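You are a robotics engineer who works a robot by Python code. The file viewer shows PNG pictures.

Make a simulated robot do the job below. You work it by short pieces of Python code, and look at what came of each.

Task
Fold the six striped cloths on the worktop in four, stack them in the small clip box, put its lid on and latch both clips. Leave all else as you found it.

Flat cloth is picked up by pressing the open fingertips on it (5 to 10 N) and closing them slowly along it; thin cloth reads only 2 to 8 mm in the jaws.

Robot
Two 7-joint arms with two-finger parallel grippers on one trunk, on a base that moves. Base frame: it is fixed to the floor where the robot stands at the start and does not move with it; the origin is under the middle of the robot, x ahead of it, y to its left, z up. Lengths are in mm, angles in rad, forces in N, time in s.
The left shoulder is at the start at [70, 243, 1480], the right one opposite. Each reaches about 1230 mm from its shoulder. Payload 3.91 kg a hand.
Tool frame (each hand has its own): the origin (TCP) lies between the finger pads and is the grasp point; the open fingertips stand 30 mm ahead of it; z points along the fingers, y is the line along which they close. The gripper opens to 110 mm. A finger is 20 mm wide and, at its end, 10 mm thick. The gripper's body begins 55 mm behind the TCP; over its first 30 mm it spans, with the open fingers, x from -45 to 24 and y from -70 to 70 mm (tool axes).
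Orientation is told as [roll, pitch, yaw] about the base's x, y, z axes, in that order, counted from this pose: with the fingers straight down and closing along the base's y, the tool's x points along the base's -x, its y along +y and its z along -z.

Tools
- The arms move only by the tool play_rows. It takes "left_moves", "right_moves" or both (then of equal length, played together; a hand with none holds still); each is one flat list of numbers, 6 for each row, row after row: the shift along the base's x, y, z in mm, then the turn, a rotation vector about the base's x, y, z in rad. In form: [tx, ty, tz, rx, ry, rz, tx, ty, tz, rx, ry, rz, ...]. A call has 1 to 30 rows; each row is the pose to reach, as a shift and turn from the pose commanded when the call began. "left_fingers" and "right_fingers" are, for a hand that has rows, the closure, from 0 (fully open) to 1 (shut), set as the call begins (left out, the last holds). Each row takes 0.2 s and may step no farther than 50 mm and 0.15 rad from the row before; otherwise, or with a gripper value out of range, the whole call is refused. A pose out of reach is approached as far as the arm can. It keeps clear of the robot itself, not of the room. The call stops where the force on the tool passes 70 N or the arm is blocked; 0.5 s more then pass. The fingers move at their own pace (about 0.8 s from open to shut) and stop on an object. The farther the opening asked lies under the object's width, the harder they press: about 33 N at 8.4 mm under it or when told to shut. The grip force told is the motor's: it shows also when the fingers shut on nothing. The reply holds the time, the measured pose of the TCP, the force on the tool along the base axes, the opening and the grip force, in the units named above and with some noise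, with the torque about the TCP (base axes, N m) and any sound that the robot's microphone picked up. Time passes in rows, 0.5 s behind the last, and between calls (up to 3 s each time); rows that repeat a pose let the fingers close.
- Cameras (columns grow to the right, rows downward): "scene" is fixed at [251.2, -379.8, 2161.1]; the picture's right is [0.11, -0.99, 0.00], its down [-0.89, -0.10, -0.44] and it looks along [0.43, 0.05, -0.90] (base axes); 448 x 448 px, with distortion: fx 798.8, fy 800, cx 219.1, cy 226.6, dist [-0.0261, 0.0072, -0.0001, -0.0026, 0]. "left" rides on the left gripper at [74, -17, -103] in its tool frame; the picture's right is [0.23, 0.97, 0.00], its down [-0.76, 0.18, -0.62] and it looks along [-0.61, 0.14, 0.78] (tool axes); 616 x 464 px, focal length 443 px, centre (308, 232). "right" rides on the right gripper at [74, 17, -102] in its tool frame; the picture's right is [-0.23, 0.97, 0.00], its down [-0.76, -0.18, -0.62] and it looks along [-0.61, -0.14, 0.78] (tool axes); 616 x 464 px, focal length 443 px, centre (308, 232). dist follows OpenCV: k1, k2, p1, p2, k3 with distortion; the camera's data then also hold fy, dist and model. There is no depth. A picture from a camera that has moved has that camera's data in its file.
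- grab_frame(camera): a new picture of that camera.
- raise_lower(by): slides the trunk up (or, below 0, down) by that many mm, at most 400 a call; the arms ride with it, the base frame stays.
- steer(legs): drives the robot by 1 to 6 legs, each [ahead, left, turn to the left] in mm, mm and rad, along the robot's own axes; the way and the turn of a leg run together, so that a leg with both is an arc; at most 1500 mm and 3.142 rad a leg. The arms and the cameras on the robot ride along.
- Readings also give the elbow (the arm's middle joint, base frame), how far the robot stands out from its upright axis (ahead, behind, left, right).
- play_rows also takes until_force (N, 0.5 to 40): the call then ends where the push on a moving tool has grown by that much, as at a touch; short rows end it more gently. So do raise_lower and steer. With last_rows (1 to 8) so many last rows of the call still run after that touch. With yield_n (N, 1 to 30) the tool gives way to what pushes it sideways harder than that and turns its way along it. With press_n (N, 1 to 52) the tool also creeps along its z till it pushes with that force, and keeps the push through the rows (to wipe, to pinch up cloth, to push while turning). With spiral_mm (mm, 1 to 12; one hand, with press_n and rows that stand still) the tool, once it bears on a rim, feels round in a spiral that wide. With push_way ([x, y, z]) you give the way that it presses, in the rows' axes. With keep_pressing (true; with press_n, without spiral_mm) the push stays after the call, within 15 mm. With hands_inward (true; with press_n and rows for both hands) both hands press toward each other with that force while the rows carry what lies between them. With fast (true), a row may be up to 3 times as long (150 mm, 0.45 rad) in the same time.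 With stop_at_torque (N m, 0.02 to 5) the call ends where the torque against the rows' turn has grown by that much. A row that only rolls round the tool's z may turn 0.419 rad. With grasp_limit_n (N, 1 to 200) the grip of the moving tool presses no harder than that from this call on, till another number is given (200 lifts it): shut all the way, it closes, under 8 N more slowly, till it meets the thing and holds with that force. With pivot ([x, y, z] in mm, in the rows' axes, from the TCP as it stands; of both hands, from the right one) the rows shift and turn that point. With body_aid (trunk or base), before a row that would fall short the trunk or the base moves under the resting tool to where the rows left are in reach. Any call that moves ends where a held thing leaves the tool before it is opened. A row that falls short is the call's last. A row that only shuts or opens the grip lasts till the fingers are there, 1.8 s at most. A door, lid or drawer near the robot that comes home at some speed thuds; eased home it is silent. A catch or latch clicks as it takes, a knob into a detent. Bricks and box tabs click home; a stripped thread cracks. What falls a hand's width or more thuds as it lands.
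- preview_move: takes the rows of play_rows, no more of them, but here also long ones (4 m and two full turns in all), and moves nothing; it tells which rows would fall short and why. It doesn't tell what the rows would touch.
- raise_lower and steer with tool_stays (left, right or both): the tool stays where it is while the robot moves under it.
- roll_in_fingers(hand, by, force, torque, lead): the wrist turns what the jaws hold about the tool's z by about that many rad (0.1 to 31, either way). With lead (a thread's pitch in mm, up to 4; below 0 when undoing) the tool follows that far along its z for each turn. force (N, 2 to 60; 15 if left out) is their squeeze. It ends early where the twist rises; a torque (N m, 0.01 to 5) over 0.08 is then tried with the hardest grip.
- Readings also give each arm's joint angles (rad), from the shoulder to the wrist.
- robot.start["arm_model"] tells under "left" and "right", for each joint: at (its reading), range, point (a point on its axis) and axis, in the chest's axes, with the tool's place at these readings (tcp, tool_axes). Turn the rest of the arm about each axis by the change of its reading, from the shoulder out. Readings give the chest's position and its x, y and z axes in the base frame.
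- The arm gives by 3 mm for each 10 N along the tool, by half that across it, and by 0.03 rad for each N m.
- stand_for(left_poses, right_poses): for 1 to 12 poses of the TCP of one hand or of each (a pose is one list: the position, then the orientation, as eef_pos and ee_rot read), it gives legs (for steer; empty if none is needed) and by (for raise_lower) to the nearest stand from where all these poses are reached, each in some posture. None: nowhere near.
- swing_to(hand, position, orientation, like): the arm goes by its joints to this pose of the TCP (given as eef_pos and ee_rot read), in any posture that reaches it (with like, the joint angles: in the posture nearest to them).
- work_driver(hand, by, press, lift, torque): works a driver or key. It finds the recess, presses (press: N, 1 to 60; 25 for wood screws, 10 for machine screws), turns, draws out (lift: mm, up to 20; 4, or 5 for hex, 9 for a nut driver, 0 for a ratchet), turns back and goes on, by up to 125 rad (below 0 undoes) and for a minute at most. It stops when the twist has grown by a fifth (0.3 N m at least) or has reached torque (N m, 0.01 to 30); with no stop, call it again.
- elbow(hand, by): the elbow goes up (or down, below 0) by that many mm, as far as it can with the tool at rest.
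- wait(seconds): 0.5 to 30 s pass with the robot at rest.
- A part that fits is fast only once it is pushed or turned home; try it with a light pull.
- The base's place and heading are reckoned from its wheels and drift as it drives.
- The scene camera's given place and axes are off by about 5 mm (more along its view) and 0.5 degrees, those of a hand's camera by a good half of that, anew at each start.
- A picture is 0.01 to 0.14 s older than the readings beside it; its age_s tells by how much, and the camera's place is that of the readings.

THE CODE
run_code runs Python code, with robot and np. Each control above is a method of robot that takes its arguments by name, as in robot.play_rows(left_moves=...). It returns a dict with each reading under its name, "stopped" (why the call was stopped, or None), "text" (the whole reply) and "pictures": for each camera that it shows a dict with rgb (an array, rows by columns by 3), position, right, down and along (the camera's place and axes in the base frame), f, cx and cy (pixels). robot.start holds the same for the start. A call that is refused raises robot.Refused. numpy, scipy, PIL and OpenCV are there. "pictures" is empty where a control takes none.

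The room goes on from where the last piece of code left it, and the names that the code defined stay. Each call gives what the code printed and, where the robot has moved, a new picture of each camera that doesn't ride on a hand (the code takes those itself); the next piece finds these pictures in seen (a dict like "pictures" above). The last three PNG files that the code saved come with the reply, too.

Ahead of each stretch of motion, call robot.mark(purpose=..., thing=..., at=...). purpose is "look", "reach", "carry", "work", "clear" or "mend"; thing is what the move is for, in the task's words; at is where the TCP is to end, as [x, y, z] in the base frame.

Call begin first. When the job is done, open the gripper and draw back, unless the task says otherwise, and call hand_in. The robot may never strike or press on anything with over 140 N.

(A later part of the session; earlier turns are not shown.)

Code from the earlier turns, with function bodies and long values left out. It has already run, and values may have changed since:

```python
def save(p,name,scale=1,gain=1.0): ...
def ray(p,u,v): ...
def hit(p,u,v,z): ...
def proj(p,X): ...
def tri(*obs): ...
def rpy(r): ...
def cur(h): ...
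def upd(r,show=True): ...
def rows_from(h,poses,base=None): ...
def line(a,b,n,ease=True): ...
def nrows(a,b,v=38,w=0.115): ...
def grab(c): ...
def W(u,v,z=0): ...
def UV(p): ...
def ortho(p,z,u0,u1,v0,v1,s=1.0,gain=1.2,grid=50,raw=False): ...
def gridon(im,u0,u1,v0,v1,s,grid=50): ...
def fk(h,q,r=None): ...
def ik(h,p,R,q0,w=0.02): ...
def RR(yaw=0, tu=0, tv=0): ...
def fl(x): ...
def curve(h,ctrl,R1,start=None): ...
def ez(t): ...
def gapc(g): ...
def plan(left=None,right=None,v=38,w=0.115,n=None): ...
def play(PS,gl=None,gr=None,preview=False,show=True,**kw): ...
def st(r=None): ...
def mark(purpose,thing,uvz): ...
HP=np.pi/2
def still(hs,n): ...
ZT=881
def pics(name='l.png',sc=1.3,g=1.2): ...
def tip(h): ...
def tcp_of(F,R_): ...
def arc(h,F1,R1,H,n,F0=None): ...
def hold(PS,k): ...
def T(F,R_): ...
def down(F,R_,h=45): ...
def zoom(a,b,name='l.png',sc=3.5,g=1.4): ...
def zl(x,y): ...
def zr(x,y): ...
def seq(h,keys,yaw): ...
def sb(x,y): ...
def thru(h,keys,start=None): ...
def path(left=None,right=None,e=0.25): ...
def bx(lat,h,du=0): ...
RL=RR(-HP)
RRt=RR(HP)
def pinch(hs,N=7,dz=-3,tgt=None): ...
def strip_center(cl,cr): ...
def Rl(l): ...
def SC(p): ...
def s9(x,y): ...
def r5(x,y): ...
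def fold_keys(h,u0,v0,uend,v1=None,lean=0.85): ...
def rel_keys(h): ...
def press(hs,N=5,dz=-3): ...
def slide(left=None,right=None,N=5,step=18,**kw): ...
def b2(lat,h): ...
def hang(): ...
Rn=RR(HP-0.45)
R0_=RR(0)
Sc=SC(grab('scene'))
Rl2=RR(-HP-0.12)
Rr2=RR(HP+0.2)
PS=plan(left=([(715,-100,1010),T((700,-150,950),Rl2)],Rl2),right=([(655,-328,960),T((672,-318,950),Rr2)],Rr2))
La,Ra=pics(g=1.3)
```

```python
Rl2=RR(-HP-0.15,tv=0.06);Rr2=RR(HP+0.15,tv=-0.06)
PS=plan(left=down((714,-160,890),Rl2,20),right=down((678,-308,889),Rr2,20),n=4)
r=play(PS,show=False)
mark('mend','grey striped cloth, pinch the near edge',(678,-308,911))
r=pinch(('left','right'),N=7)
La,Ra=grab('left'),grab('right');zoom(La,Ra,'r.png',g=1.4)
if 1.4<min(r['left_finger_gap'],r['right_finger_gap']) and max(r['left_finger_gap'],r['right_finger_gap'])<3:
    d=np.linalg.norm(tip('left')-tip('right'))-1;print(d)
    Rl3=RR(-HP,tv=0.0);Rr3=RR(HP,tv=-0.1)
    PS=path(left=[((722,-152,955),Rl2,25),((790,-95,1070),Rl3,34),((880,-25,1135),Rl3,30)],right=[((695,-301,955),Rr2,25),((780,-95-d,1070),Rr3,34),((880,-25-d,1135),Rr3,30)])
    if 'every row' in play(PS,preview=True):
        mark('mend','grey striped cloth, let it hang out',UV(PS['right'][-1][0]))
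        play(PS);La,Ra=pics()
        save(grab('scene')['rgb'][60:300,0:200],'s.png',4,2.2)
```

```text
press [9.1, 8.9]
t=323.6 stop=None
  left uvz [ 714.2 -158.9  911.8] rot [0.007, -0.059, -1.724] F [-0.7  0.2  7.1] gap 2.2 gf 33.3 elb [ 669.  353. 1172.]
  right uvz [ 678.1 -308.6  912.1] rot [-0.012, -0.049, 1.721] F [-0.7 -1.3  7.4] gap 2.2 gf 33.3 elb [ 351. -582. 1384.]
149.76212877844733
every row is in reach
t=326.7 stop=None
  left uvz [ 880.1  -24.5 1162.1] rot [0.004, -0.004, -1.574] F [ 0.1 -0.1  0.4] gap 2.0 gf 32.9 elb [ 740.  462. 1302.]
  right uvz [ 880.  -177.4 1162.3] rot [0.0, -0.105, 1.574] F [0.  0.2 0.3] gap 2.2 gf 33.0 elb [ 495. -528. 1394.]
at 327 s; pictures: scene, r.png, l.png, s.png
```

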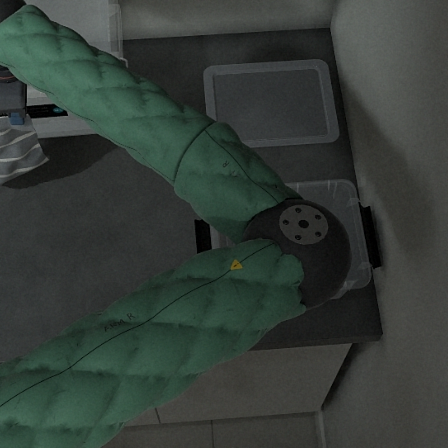

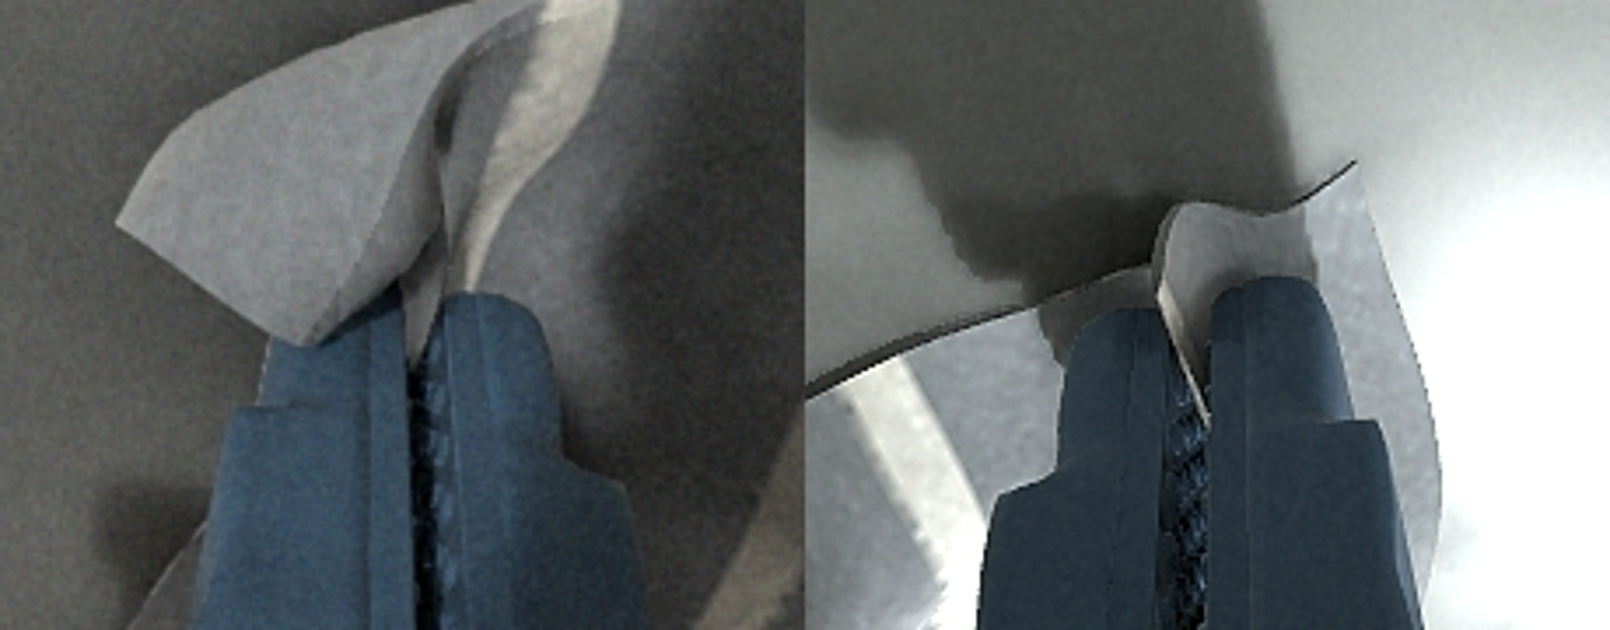

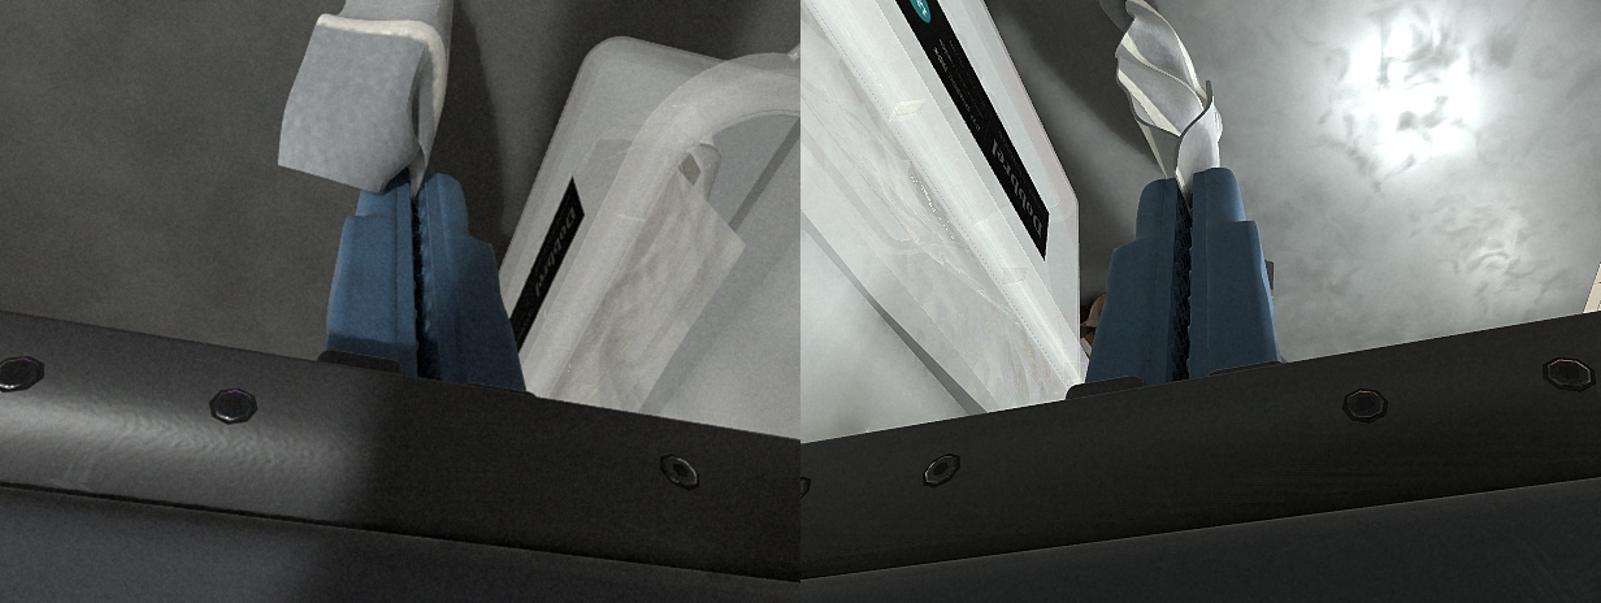

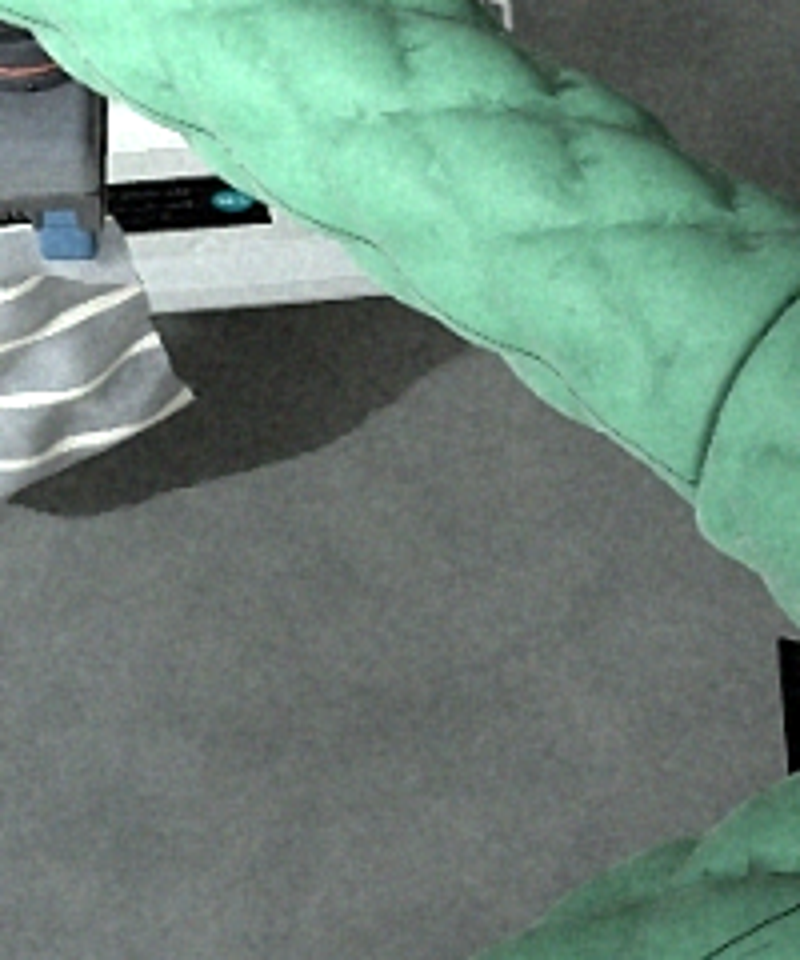

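```python
d=tip('left')[1]-tip('right')[1];print(d)
K=[(900,-20,215),(875,-22,180),(820,-35,135),(765,-58,90),(715,-88,48),(685,-120,22),(672,-140,7)]
Rl3=RR(-HP,tv=0.0);Rr3=RR(HP,tv=-0.06)
PS=path(left=[((u,v,880+h),Rl3,24) for u,v,h in K],right=[((u,v-d,880+h),Rr3,24) for u,v,h in K])
if 'every row' in play(PS,preview=True):
    mark('mend','grey striped cloth, lay it flat',UV(PS['right'][-1][0]))
    r=play(PS)
    La,Ra=pics(g=1.3)
    save(grab('scene')['rgb'][150:350,0:200],'s.png',4,2.2)
```

```text
149.62123993568724
every row is in reach
t=334.2 stop=None
  left uvz [ 671.3 -140.1  917.6] rot [0.004, 0.0, -1.566] F [-0.   0.3  0.5] gap 2.0 gf 33.1 elb [ 657.  365. 1154.]
  right uvz [ 671.3 -291.8  916.8] rot [0.002, -0.058, 1.567] F [-0.2  0.2  1.6] gap 2.2 gf 33.4 elb [ 350. -582. 1379.]
at 334 s; pictures: scene, l.png, s.png
```

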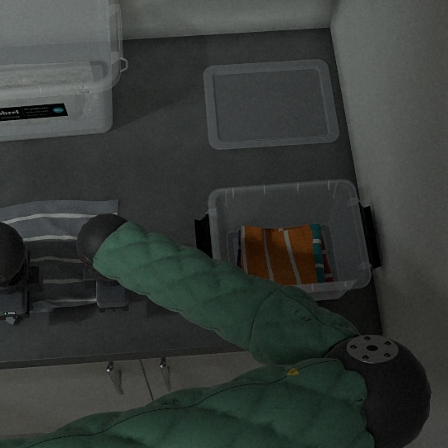

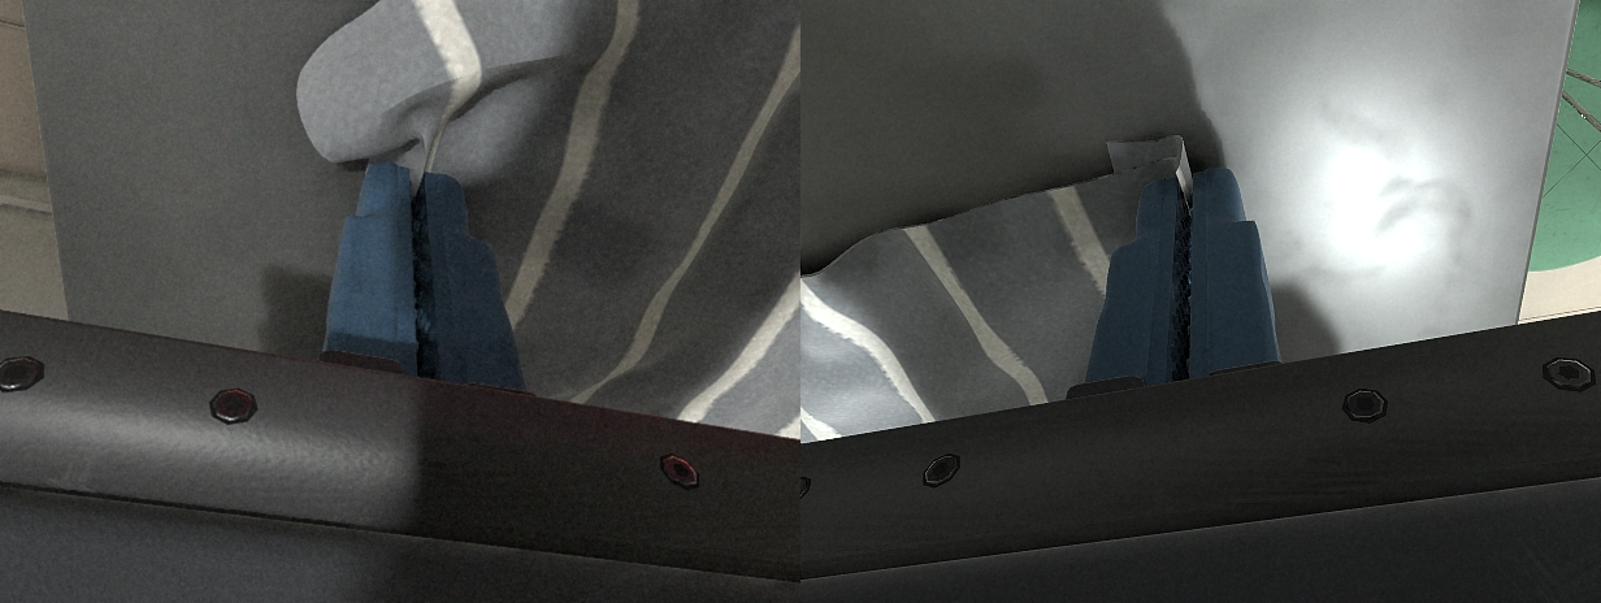

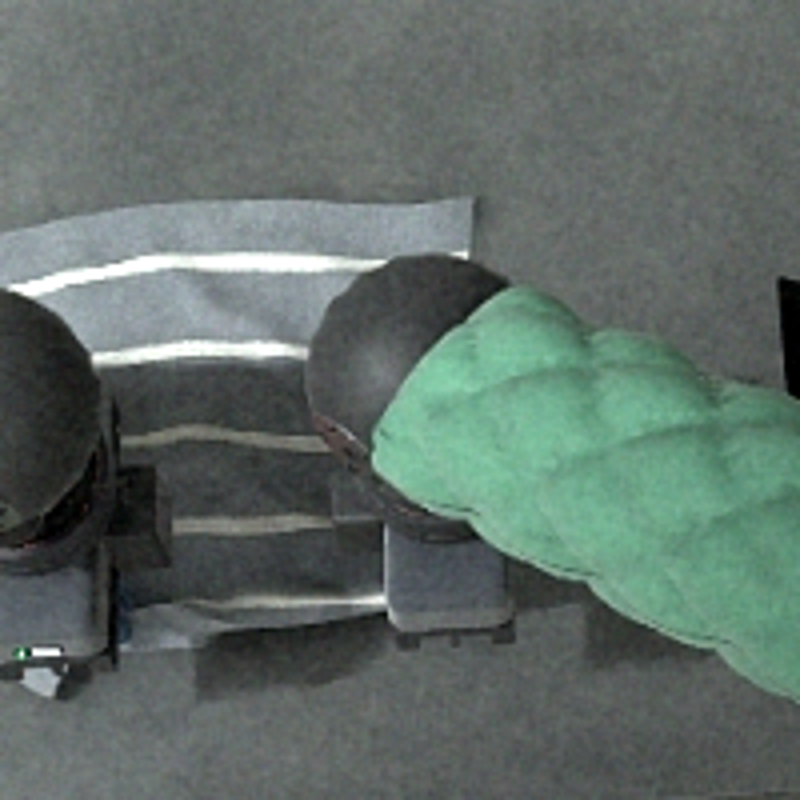

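```python
l,rr=tip('left'),tip('right')
PS=path(left=[((l[0]-12,l[1],l[2]+28),Rl3,15)],right=[((rr[0]-12,rr[1],rr[2]+28),Rr3,15)])
r=play(PS)
La,Ra=grab('left'),grab('right')
save(np.hstack([La['rgb'][0:200,180:450],Ra['rgb'][0:200,166:436]]),'l.png',3,1.4)
save(grab('scene')['rgb'][250:350,0:160],'s.png',7,2.2)
```

```text
t=335.3 stop=None
  left uvz [ 659.8 -140.3  945.4] rot [-0.005, 0.002, -1.574] F [ 0.   0.1 -0.1] gap 2.0 gf 32.7 elb [ 662.  366. 1160.]
  right uvz [ 659.6 -291.7  945.3] rot [0.002, -0.058, 1.567] F [-0.1  0.2  0.6] gap 2.2 gf 33.1 elb [ 334. -589. 1395.]
at 336 s; pictures: scene, l.png, s.png
```

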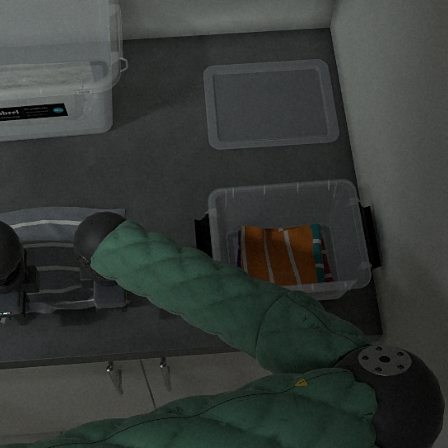

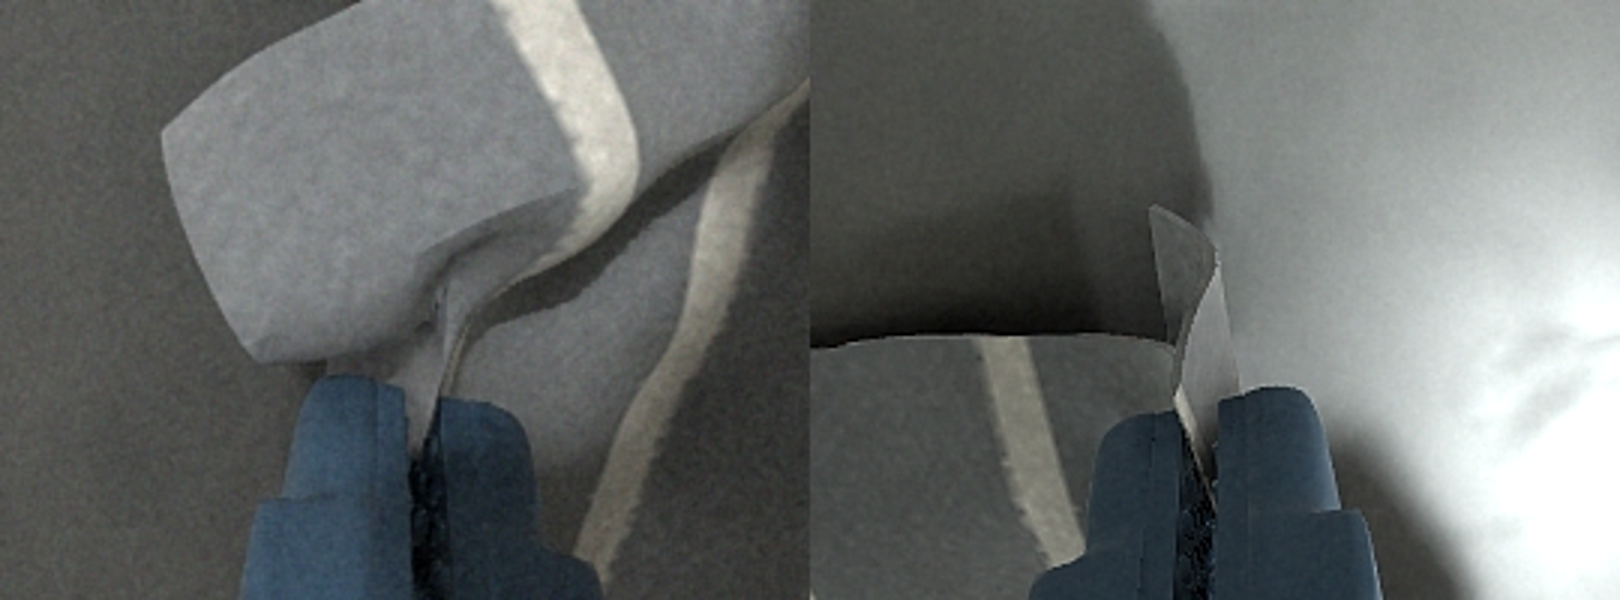

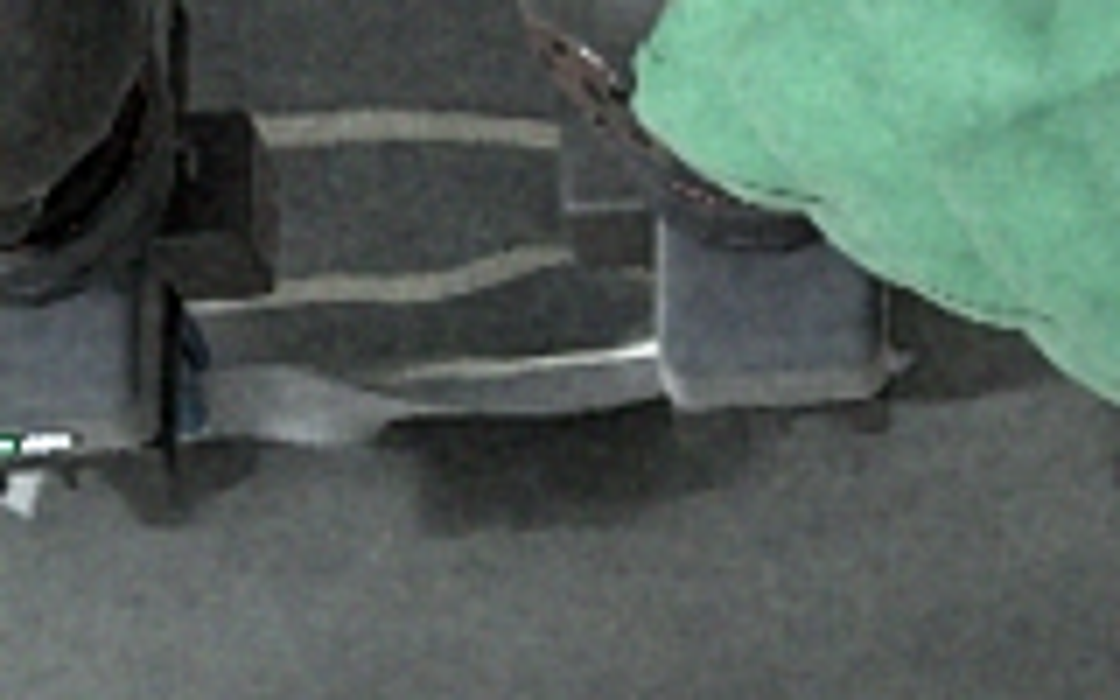

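```python
l,rr=tip('left'),tip('right')
PS=path(left=[((666,l[1],910),RR(-HP,tu=.1),10),((684,l[1],896),RR(-HP,tu=.1),10),((694,l[1],888),Rl3,8)],
        right=[((666,rr[1],910),RR(HP,tu=.4,tv=-.06),10),((686,rr[1],895),RR(HP,tu=.3,tv=-.06),10),((697,rr[1],888),Rr3,8)])
if 'every row' in play(PS,preview=True):
    r=play(PS,show=False)
    r=press(('left','right'),N=6)
    r=play(still(('left','right'),2),gl=34,gr=34,press_n=6,show=False)
    r=slide(left=[(642,l[1]+2)],right=[(640,rr[1])],step=14)
    La,Ra=pics('r.png',g=1.3)
    PS=plan(left=([(642,l[1],1010),(745,-20,1115)],RL),right=([(640,rr[1],1010),(745,-335,1115)],RRt))
    r=play(PS)
    La,Ra=pics()
    save(np.hstack([ortho(La,ZT,580,920,-350,-10,2.3,1.4),ortho(Ra,ZT,580,920,-350,-10,2.3,1.0)]),'a.png')
```

```text
every row is in reach
t=339.8 stop=None
  left uvz [ 694.1 -140.   913.5] rot [-0.0, -0.007, -1.569] F [0.3 0.4 4.8] gap 2.0 gf 33.1 elb [ 661.  365. 1159.]
  right uvz [ 697.3 -291.2  913.8] rot [0.002, -0.065, 1.574] F [-0.3 -0.5  6.3] gap 2.2 gf 32.6 elb [ 366. -576. 1371.]
t=342.3 stop=None
  left uvz [ 642.3 -137.8  912.6] rot [-0.002, -0.007, -1.571] F [1.3 0.5 5.7] gap 34.0 gf 0.2 elb [ 650.  369. 1143.]
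  right uvz [ 640.1 -292.6  913.8] rot [-0.002, -0.066, 1.574] F [1.1 0.3 5.3] gap 34.0 gf 0.0 elb [ 333. -587. 1388.]
t=344.1 stop=None
  left uvz [ 744.7  -20.1 1113.1] rot [-0.002, 0.0, -1.571] F [ 0.2  0.2 -0.1] gap 34.0 gf 0.1 elb [ 711.  480. 1240.]
  right uvz [ 745.1 -334.4 1113.2] rot [-0.002, 0.0, 1.574] F [-0.1  0.2  0.4] gap 34.2 gf 0.1 elb [ 328. -595. 1434.]
at 344 s; pictures: scene, r.png, l.png, a.png
```

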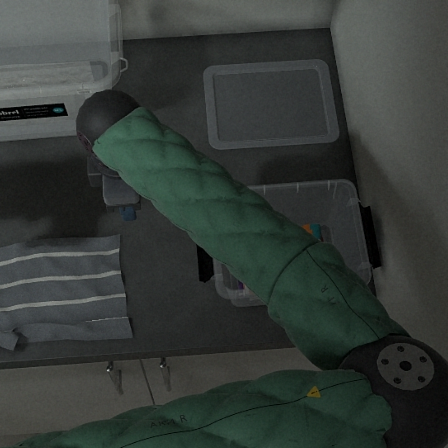

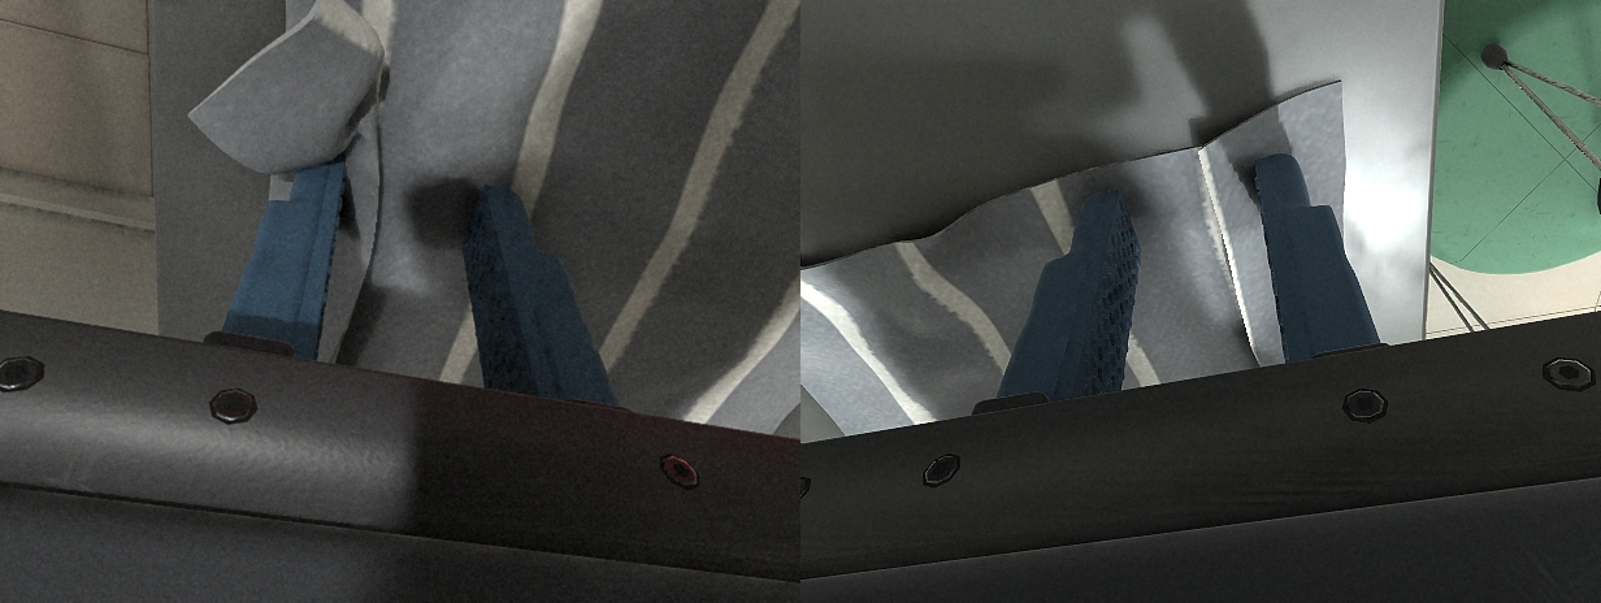

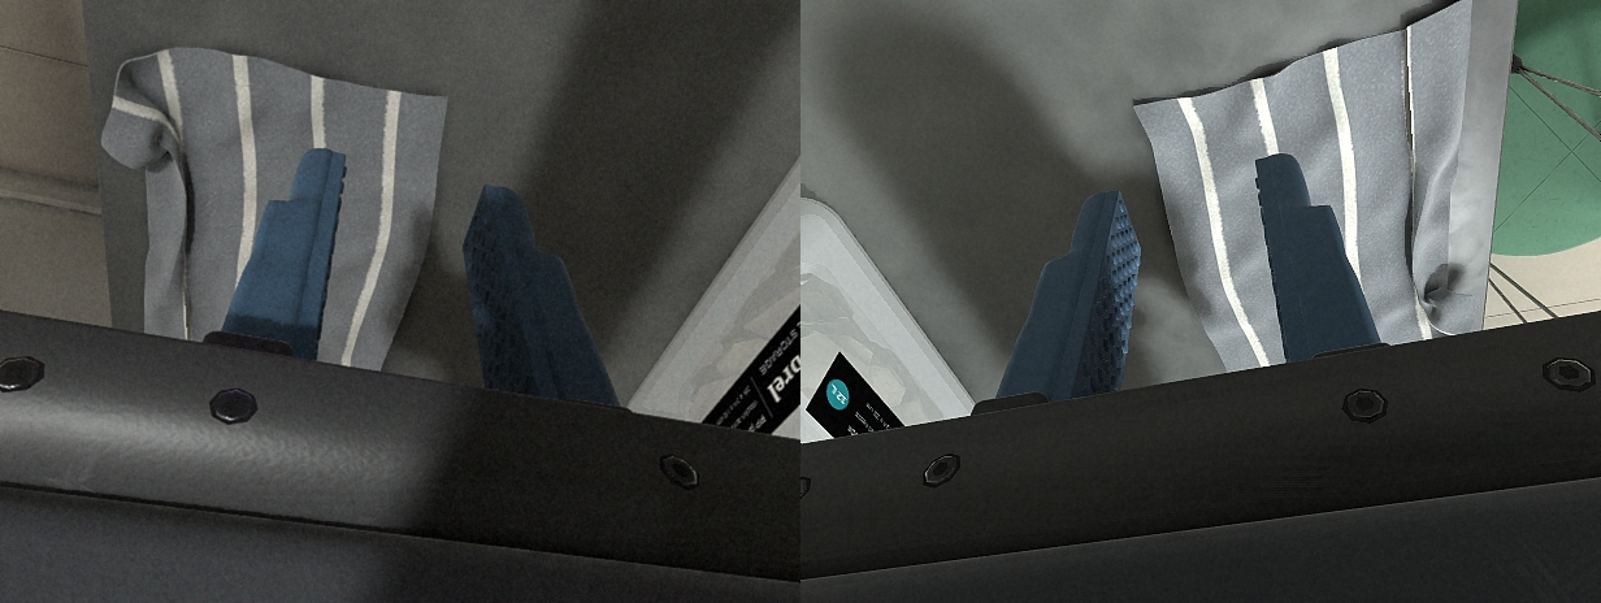

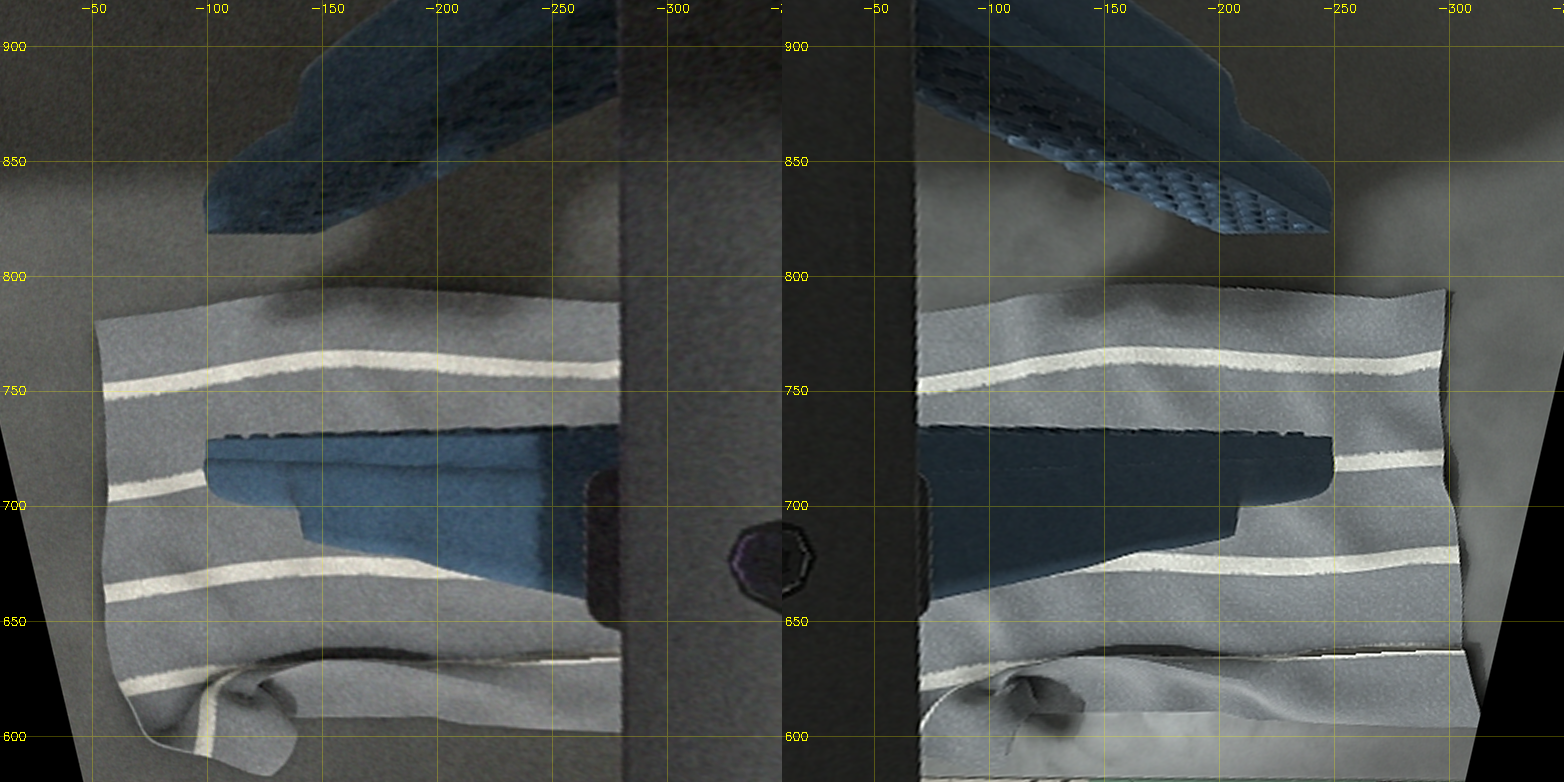

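```python
import inspect
print(st())
La,Ra=pics('g20')
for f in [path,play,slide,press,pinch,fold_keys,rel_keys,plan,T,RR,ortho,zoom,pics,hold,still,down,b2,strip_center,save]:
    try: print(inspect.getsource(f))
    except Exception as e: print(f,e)
```

```text
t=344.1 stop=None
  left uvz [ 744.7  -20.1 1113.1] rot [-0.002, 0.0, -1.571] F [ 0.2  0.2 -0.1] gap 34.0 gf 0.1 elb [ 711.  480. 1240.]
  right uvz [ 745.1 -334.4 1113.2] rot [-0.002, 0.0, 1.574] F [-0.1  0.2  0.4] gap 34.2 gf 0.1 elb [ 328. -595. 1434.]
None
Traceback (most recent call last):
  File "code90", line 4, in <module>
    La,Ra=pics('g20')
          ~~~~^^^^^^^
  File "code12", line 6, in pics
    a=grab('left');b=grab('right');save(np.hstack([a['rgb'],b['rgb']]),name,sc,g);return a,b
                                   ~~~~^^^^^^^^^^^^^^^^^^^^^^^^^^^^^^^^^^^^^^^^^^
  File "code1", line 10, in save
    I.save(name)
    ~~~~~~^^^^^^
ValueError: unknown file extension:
at 344 s; pictures: none, as the robot has not moved
```

```python
La,Ra=pics('g20.png')
zoom(La,Ra,'g20z.png')
```

```text
at 344 s; pictures: g20.png, g20z.png
```

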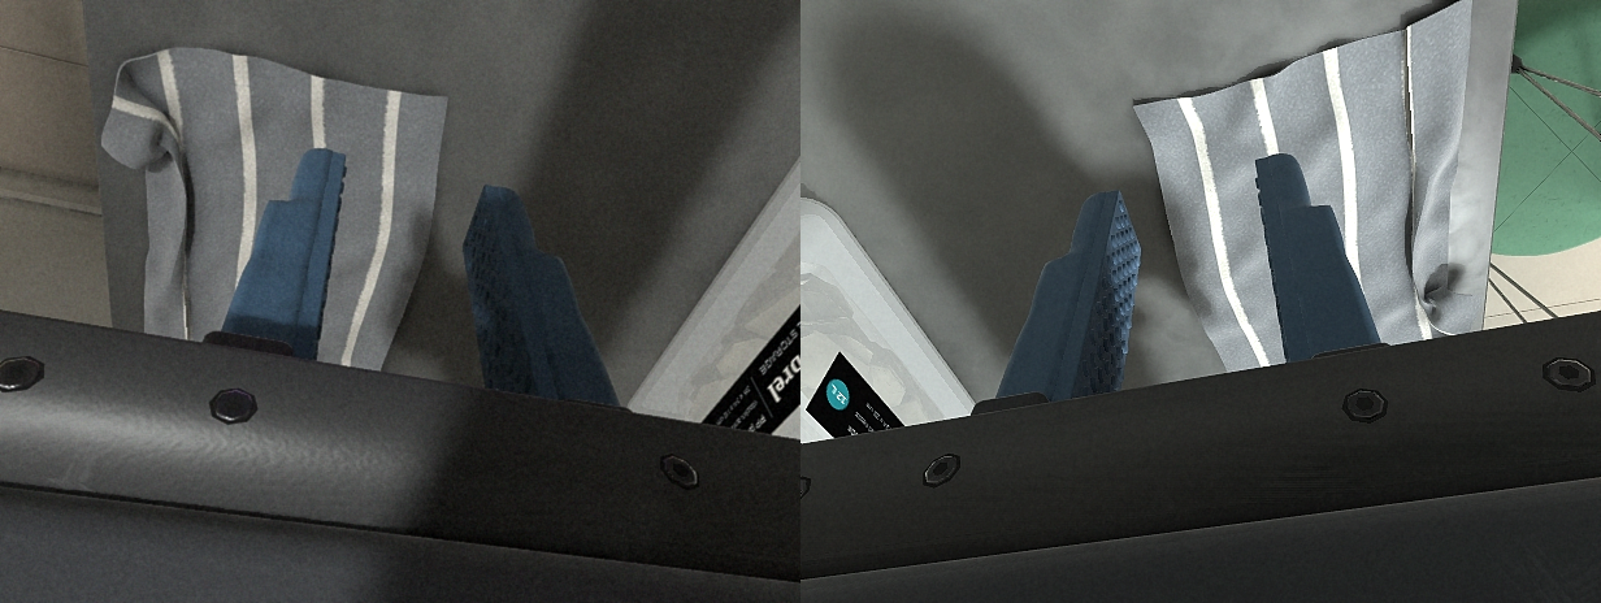

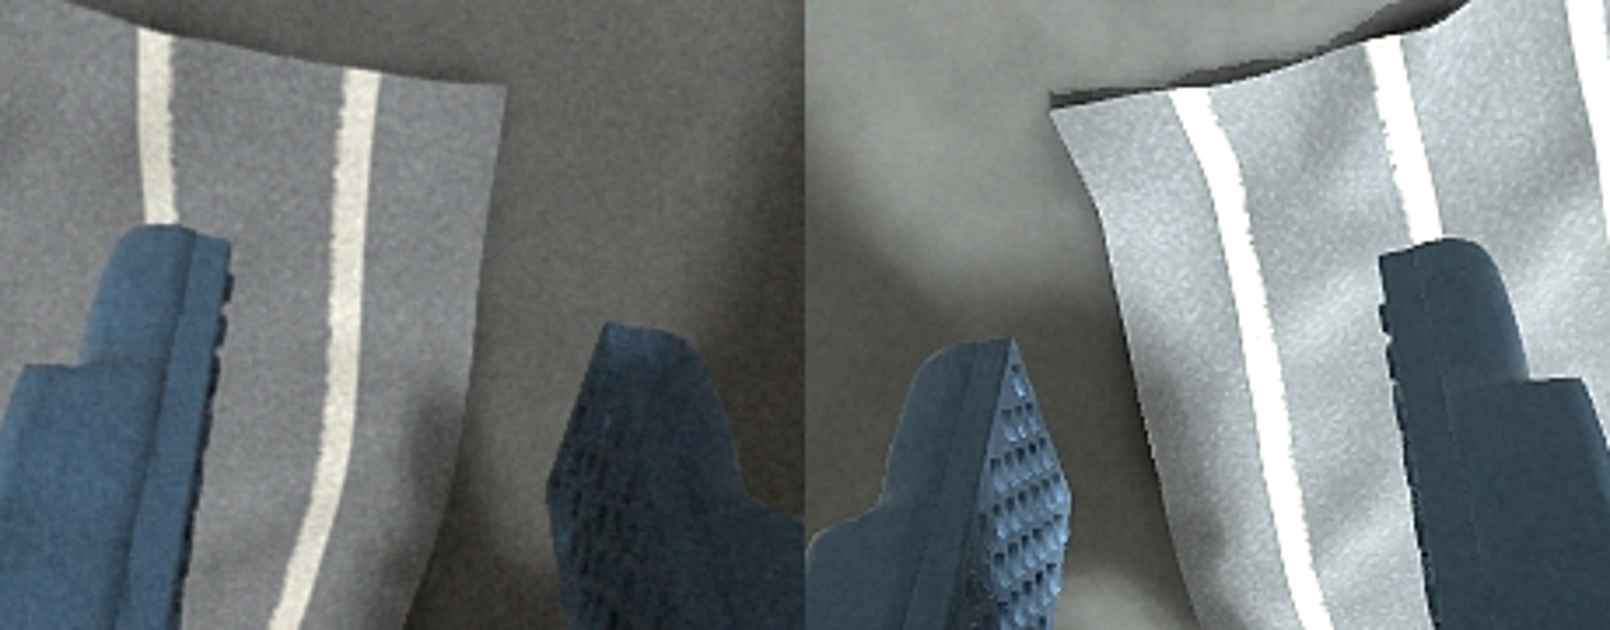

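```python
from PIL import Image
a=La['rgb'][20:200,50:230]; b=Ra['rgb'][110:290,400:580]
save(np.hstack([a,b]),'g21.png',4.4,1.5)
S=grab('scene')
o1=ortho(SC(S),882,560,900,-380,-60,2.2,1.2,grid=50)
save(o1,'g21s.png')
```

```text
at 344 s; pictures: g21.png, g21s.png
```

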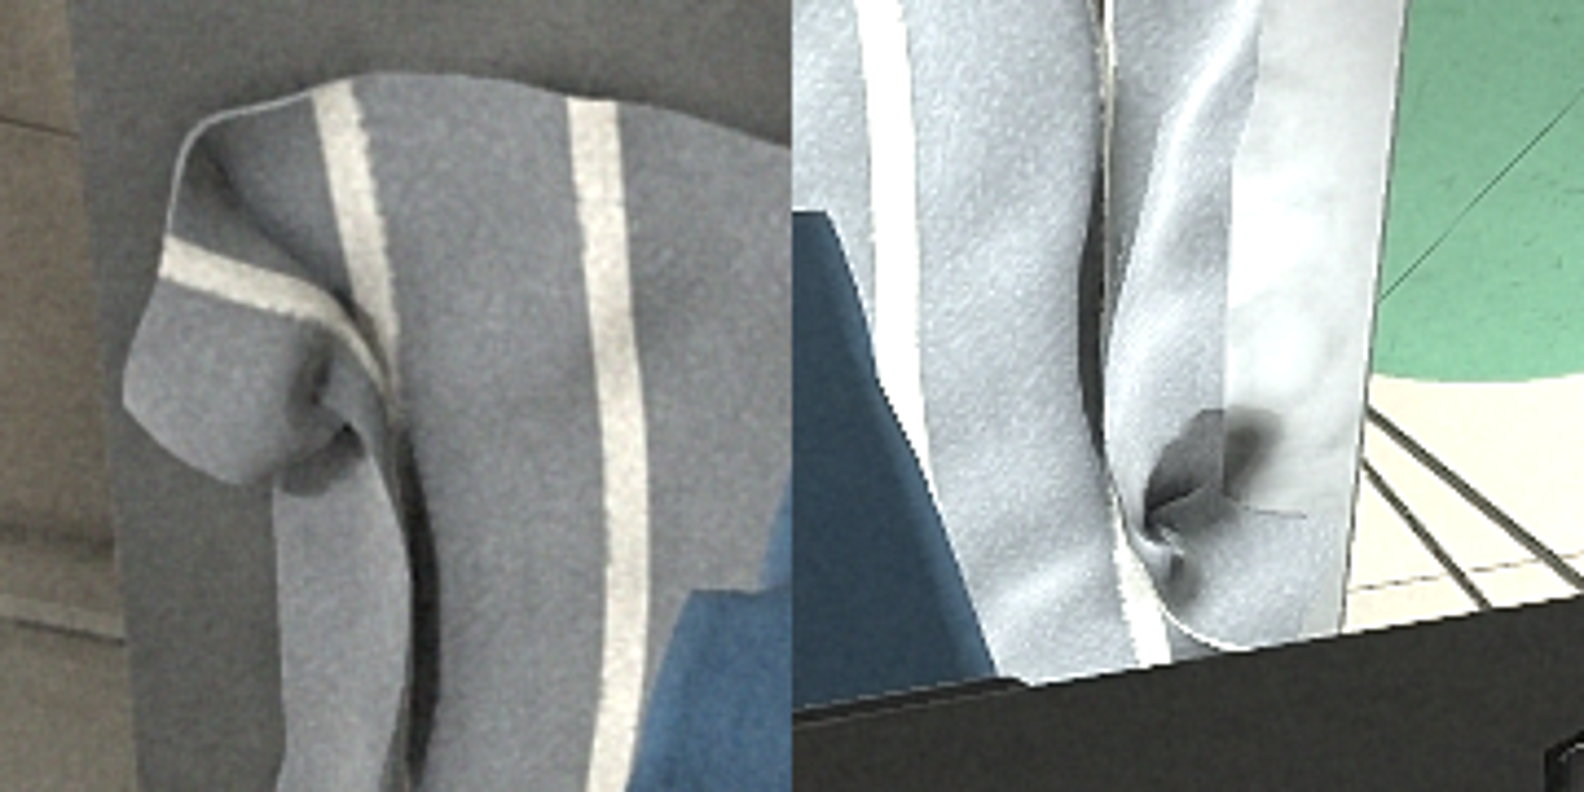

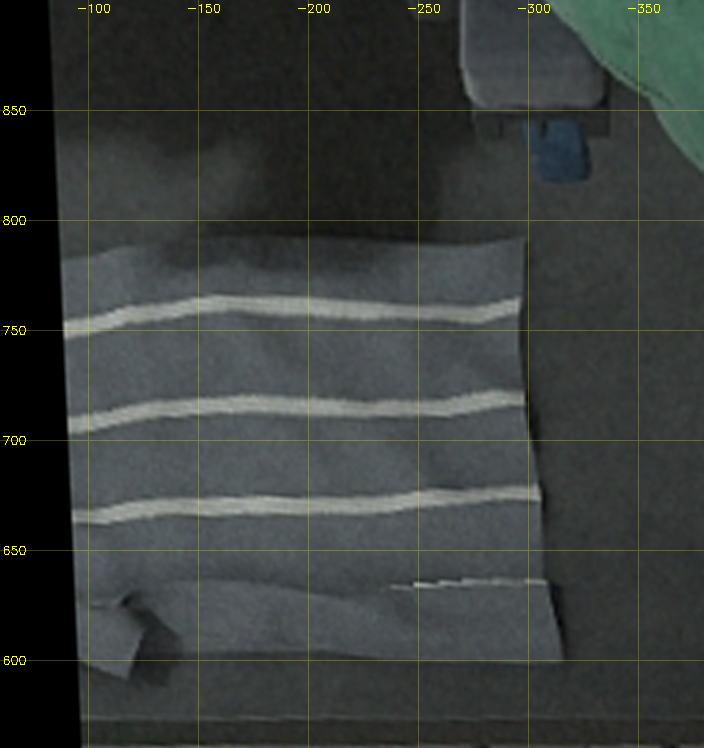

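```python
for nm,p,x,y in [('FL',La,446/1.3,98/1.3),('FR',Ra,(1134-801)/1.3,104/1.3),('NR',Ra,(1470-801)/1.3,0)]:
    print(nm,np.round(hit(p,x,y,882),1))
mark('mend','grey cloth',T((775,-60,889),RL))
PS=plan(left=down((775,-60,889),RL,70),right=down((601,-305,889),RRt,70))
play(PS,gl=0,gr=0)
La,Ra=pics('g22.png')
```

```text
FL [776.   92.5 882. ]
FR [ 834.9 -148.4  882. ]
NR [ 652.7 -195.7  882. ]
t=346.0 stop=None
  left uvz [775.  -60.1 918.2] rot [0.004, 0.005, -1.569] F [0.2 0.3 0.6] gap 0.0 gf 4.4 elb [ 674.  433. 1172.]
  right uvz [ 600.2 -305.8  918.2] rot [0.0, -0.002, 1.573] F [-0.1  0.2  0.7] gap 0.0 gf 3.3 elb [ 309. -595. 1405.]
at 346 s; pictures: scene, g22.png
```

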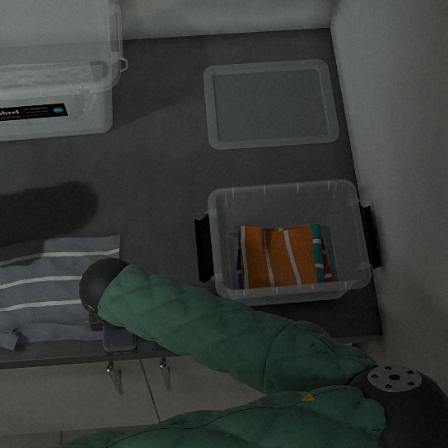

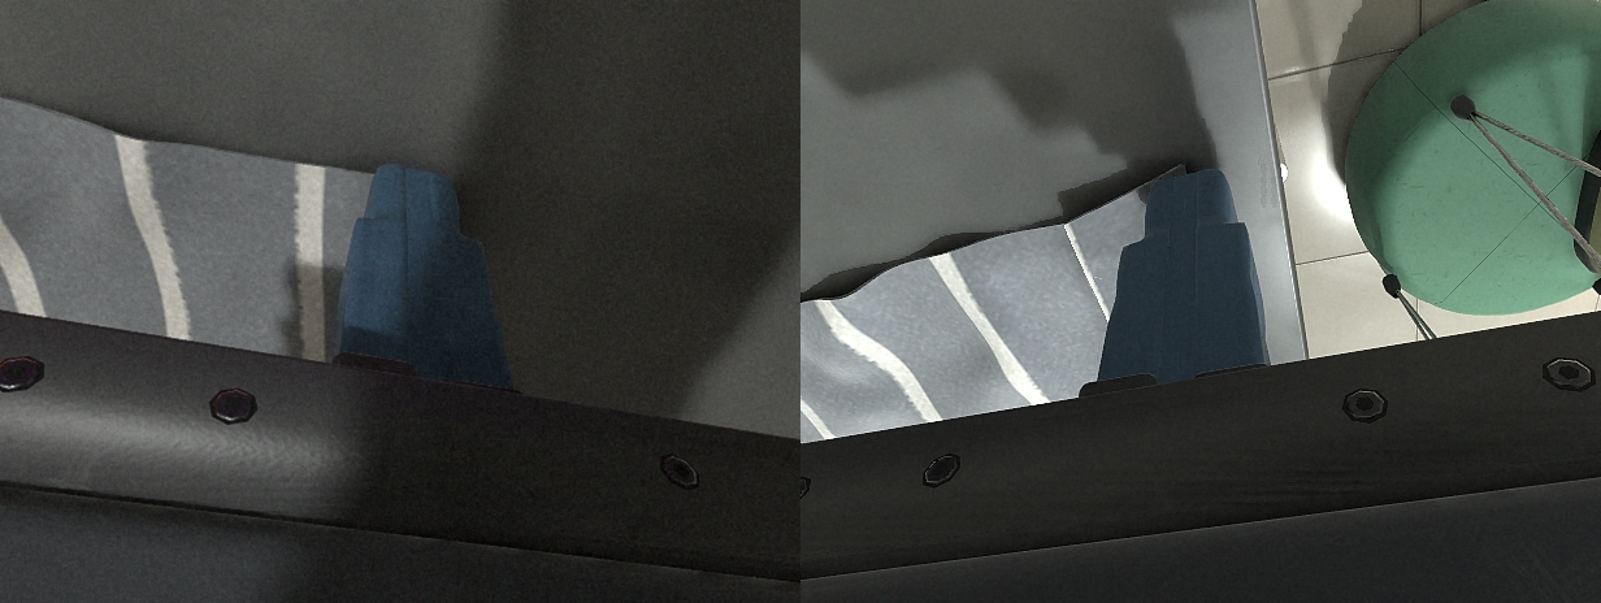

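```python
print(UV(hit(Ra,(1185-801)/1.3,165/1.3,883)))
PS={'left':[(W(775,-61,913),RL)]*4,'right':[(W(603,-304,913),RRt)]*4}
r=play(PS,press_n=5,show=False)
if min(r[h+'_wrist_force'][2] for h in('left','right'))<3: r=play(still(('left','right'),3),press_n=5,show=False)
st(r)
r=slide(left=[(840,-66),(872,-68)],right=[(604,-304),(634,-304)],N=5,step=16)
La,Ra=pics('g23.png')
```

```text
[ 601.9 -315.5  883. ]
t=346.9 stop=None
  left uvz [774.4 -60.8 911.5] rot [0.005, 0.002, -1.569] F [1.  0.3 5. ] gap 0.0 gf 4.4 elb [ 672.  432. 1169.]
  right uvz [ 603.2 -303.7  912.1] rot [0.0, 0.007, 1.564] F [-0.3 -0.4  5.2] gap 0.0 gf 2.5 elb [ 314. -593. 1398.]
t=348.8 stop=None
  left uvz [871.4 -68.4 911.4] rot [0.002, 0.002, -1.569] F [-1.   0.5  5.4] gap 0.0 gf 5.0 elb [ 686.  397. 1190.]
  right uvz [ 633.4 -303.9  911.6] rot [0.003, 0.007, 1.564] F [-1.2  0.2  5.5] gap 0.0 gf 3.0 elb [ 331. -588. 1388.]
at 349 s; pictures: scene, g23.png
```

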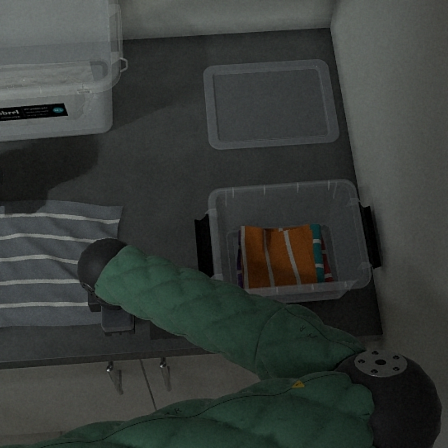

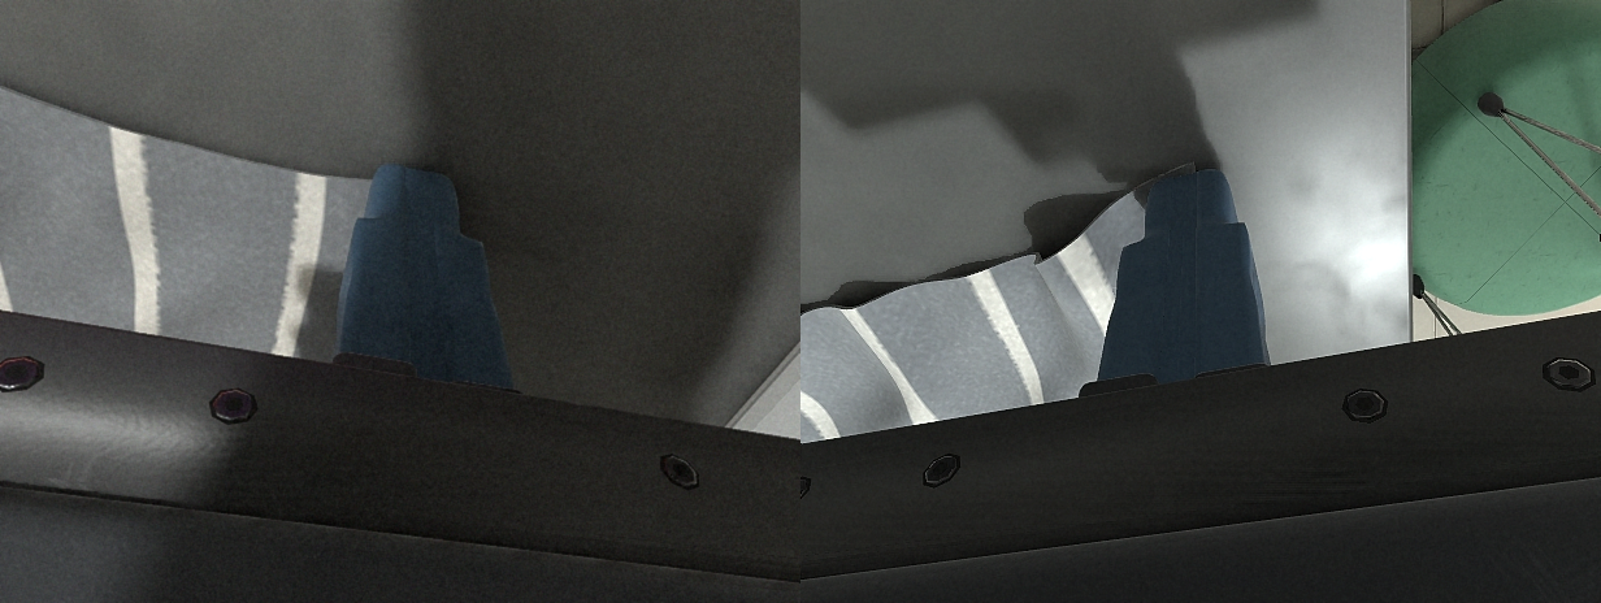

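```python
S=grab('scene')
save(ortho(SC(S),882,560,920,-380,-60,2.2,1.3,grid=50),'g24s.png')
```

```text
at 349 s; pictures: g24s.png
```

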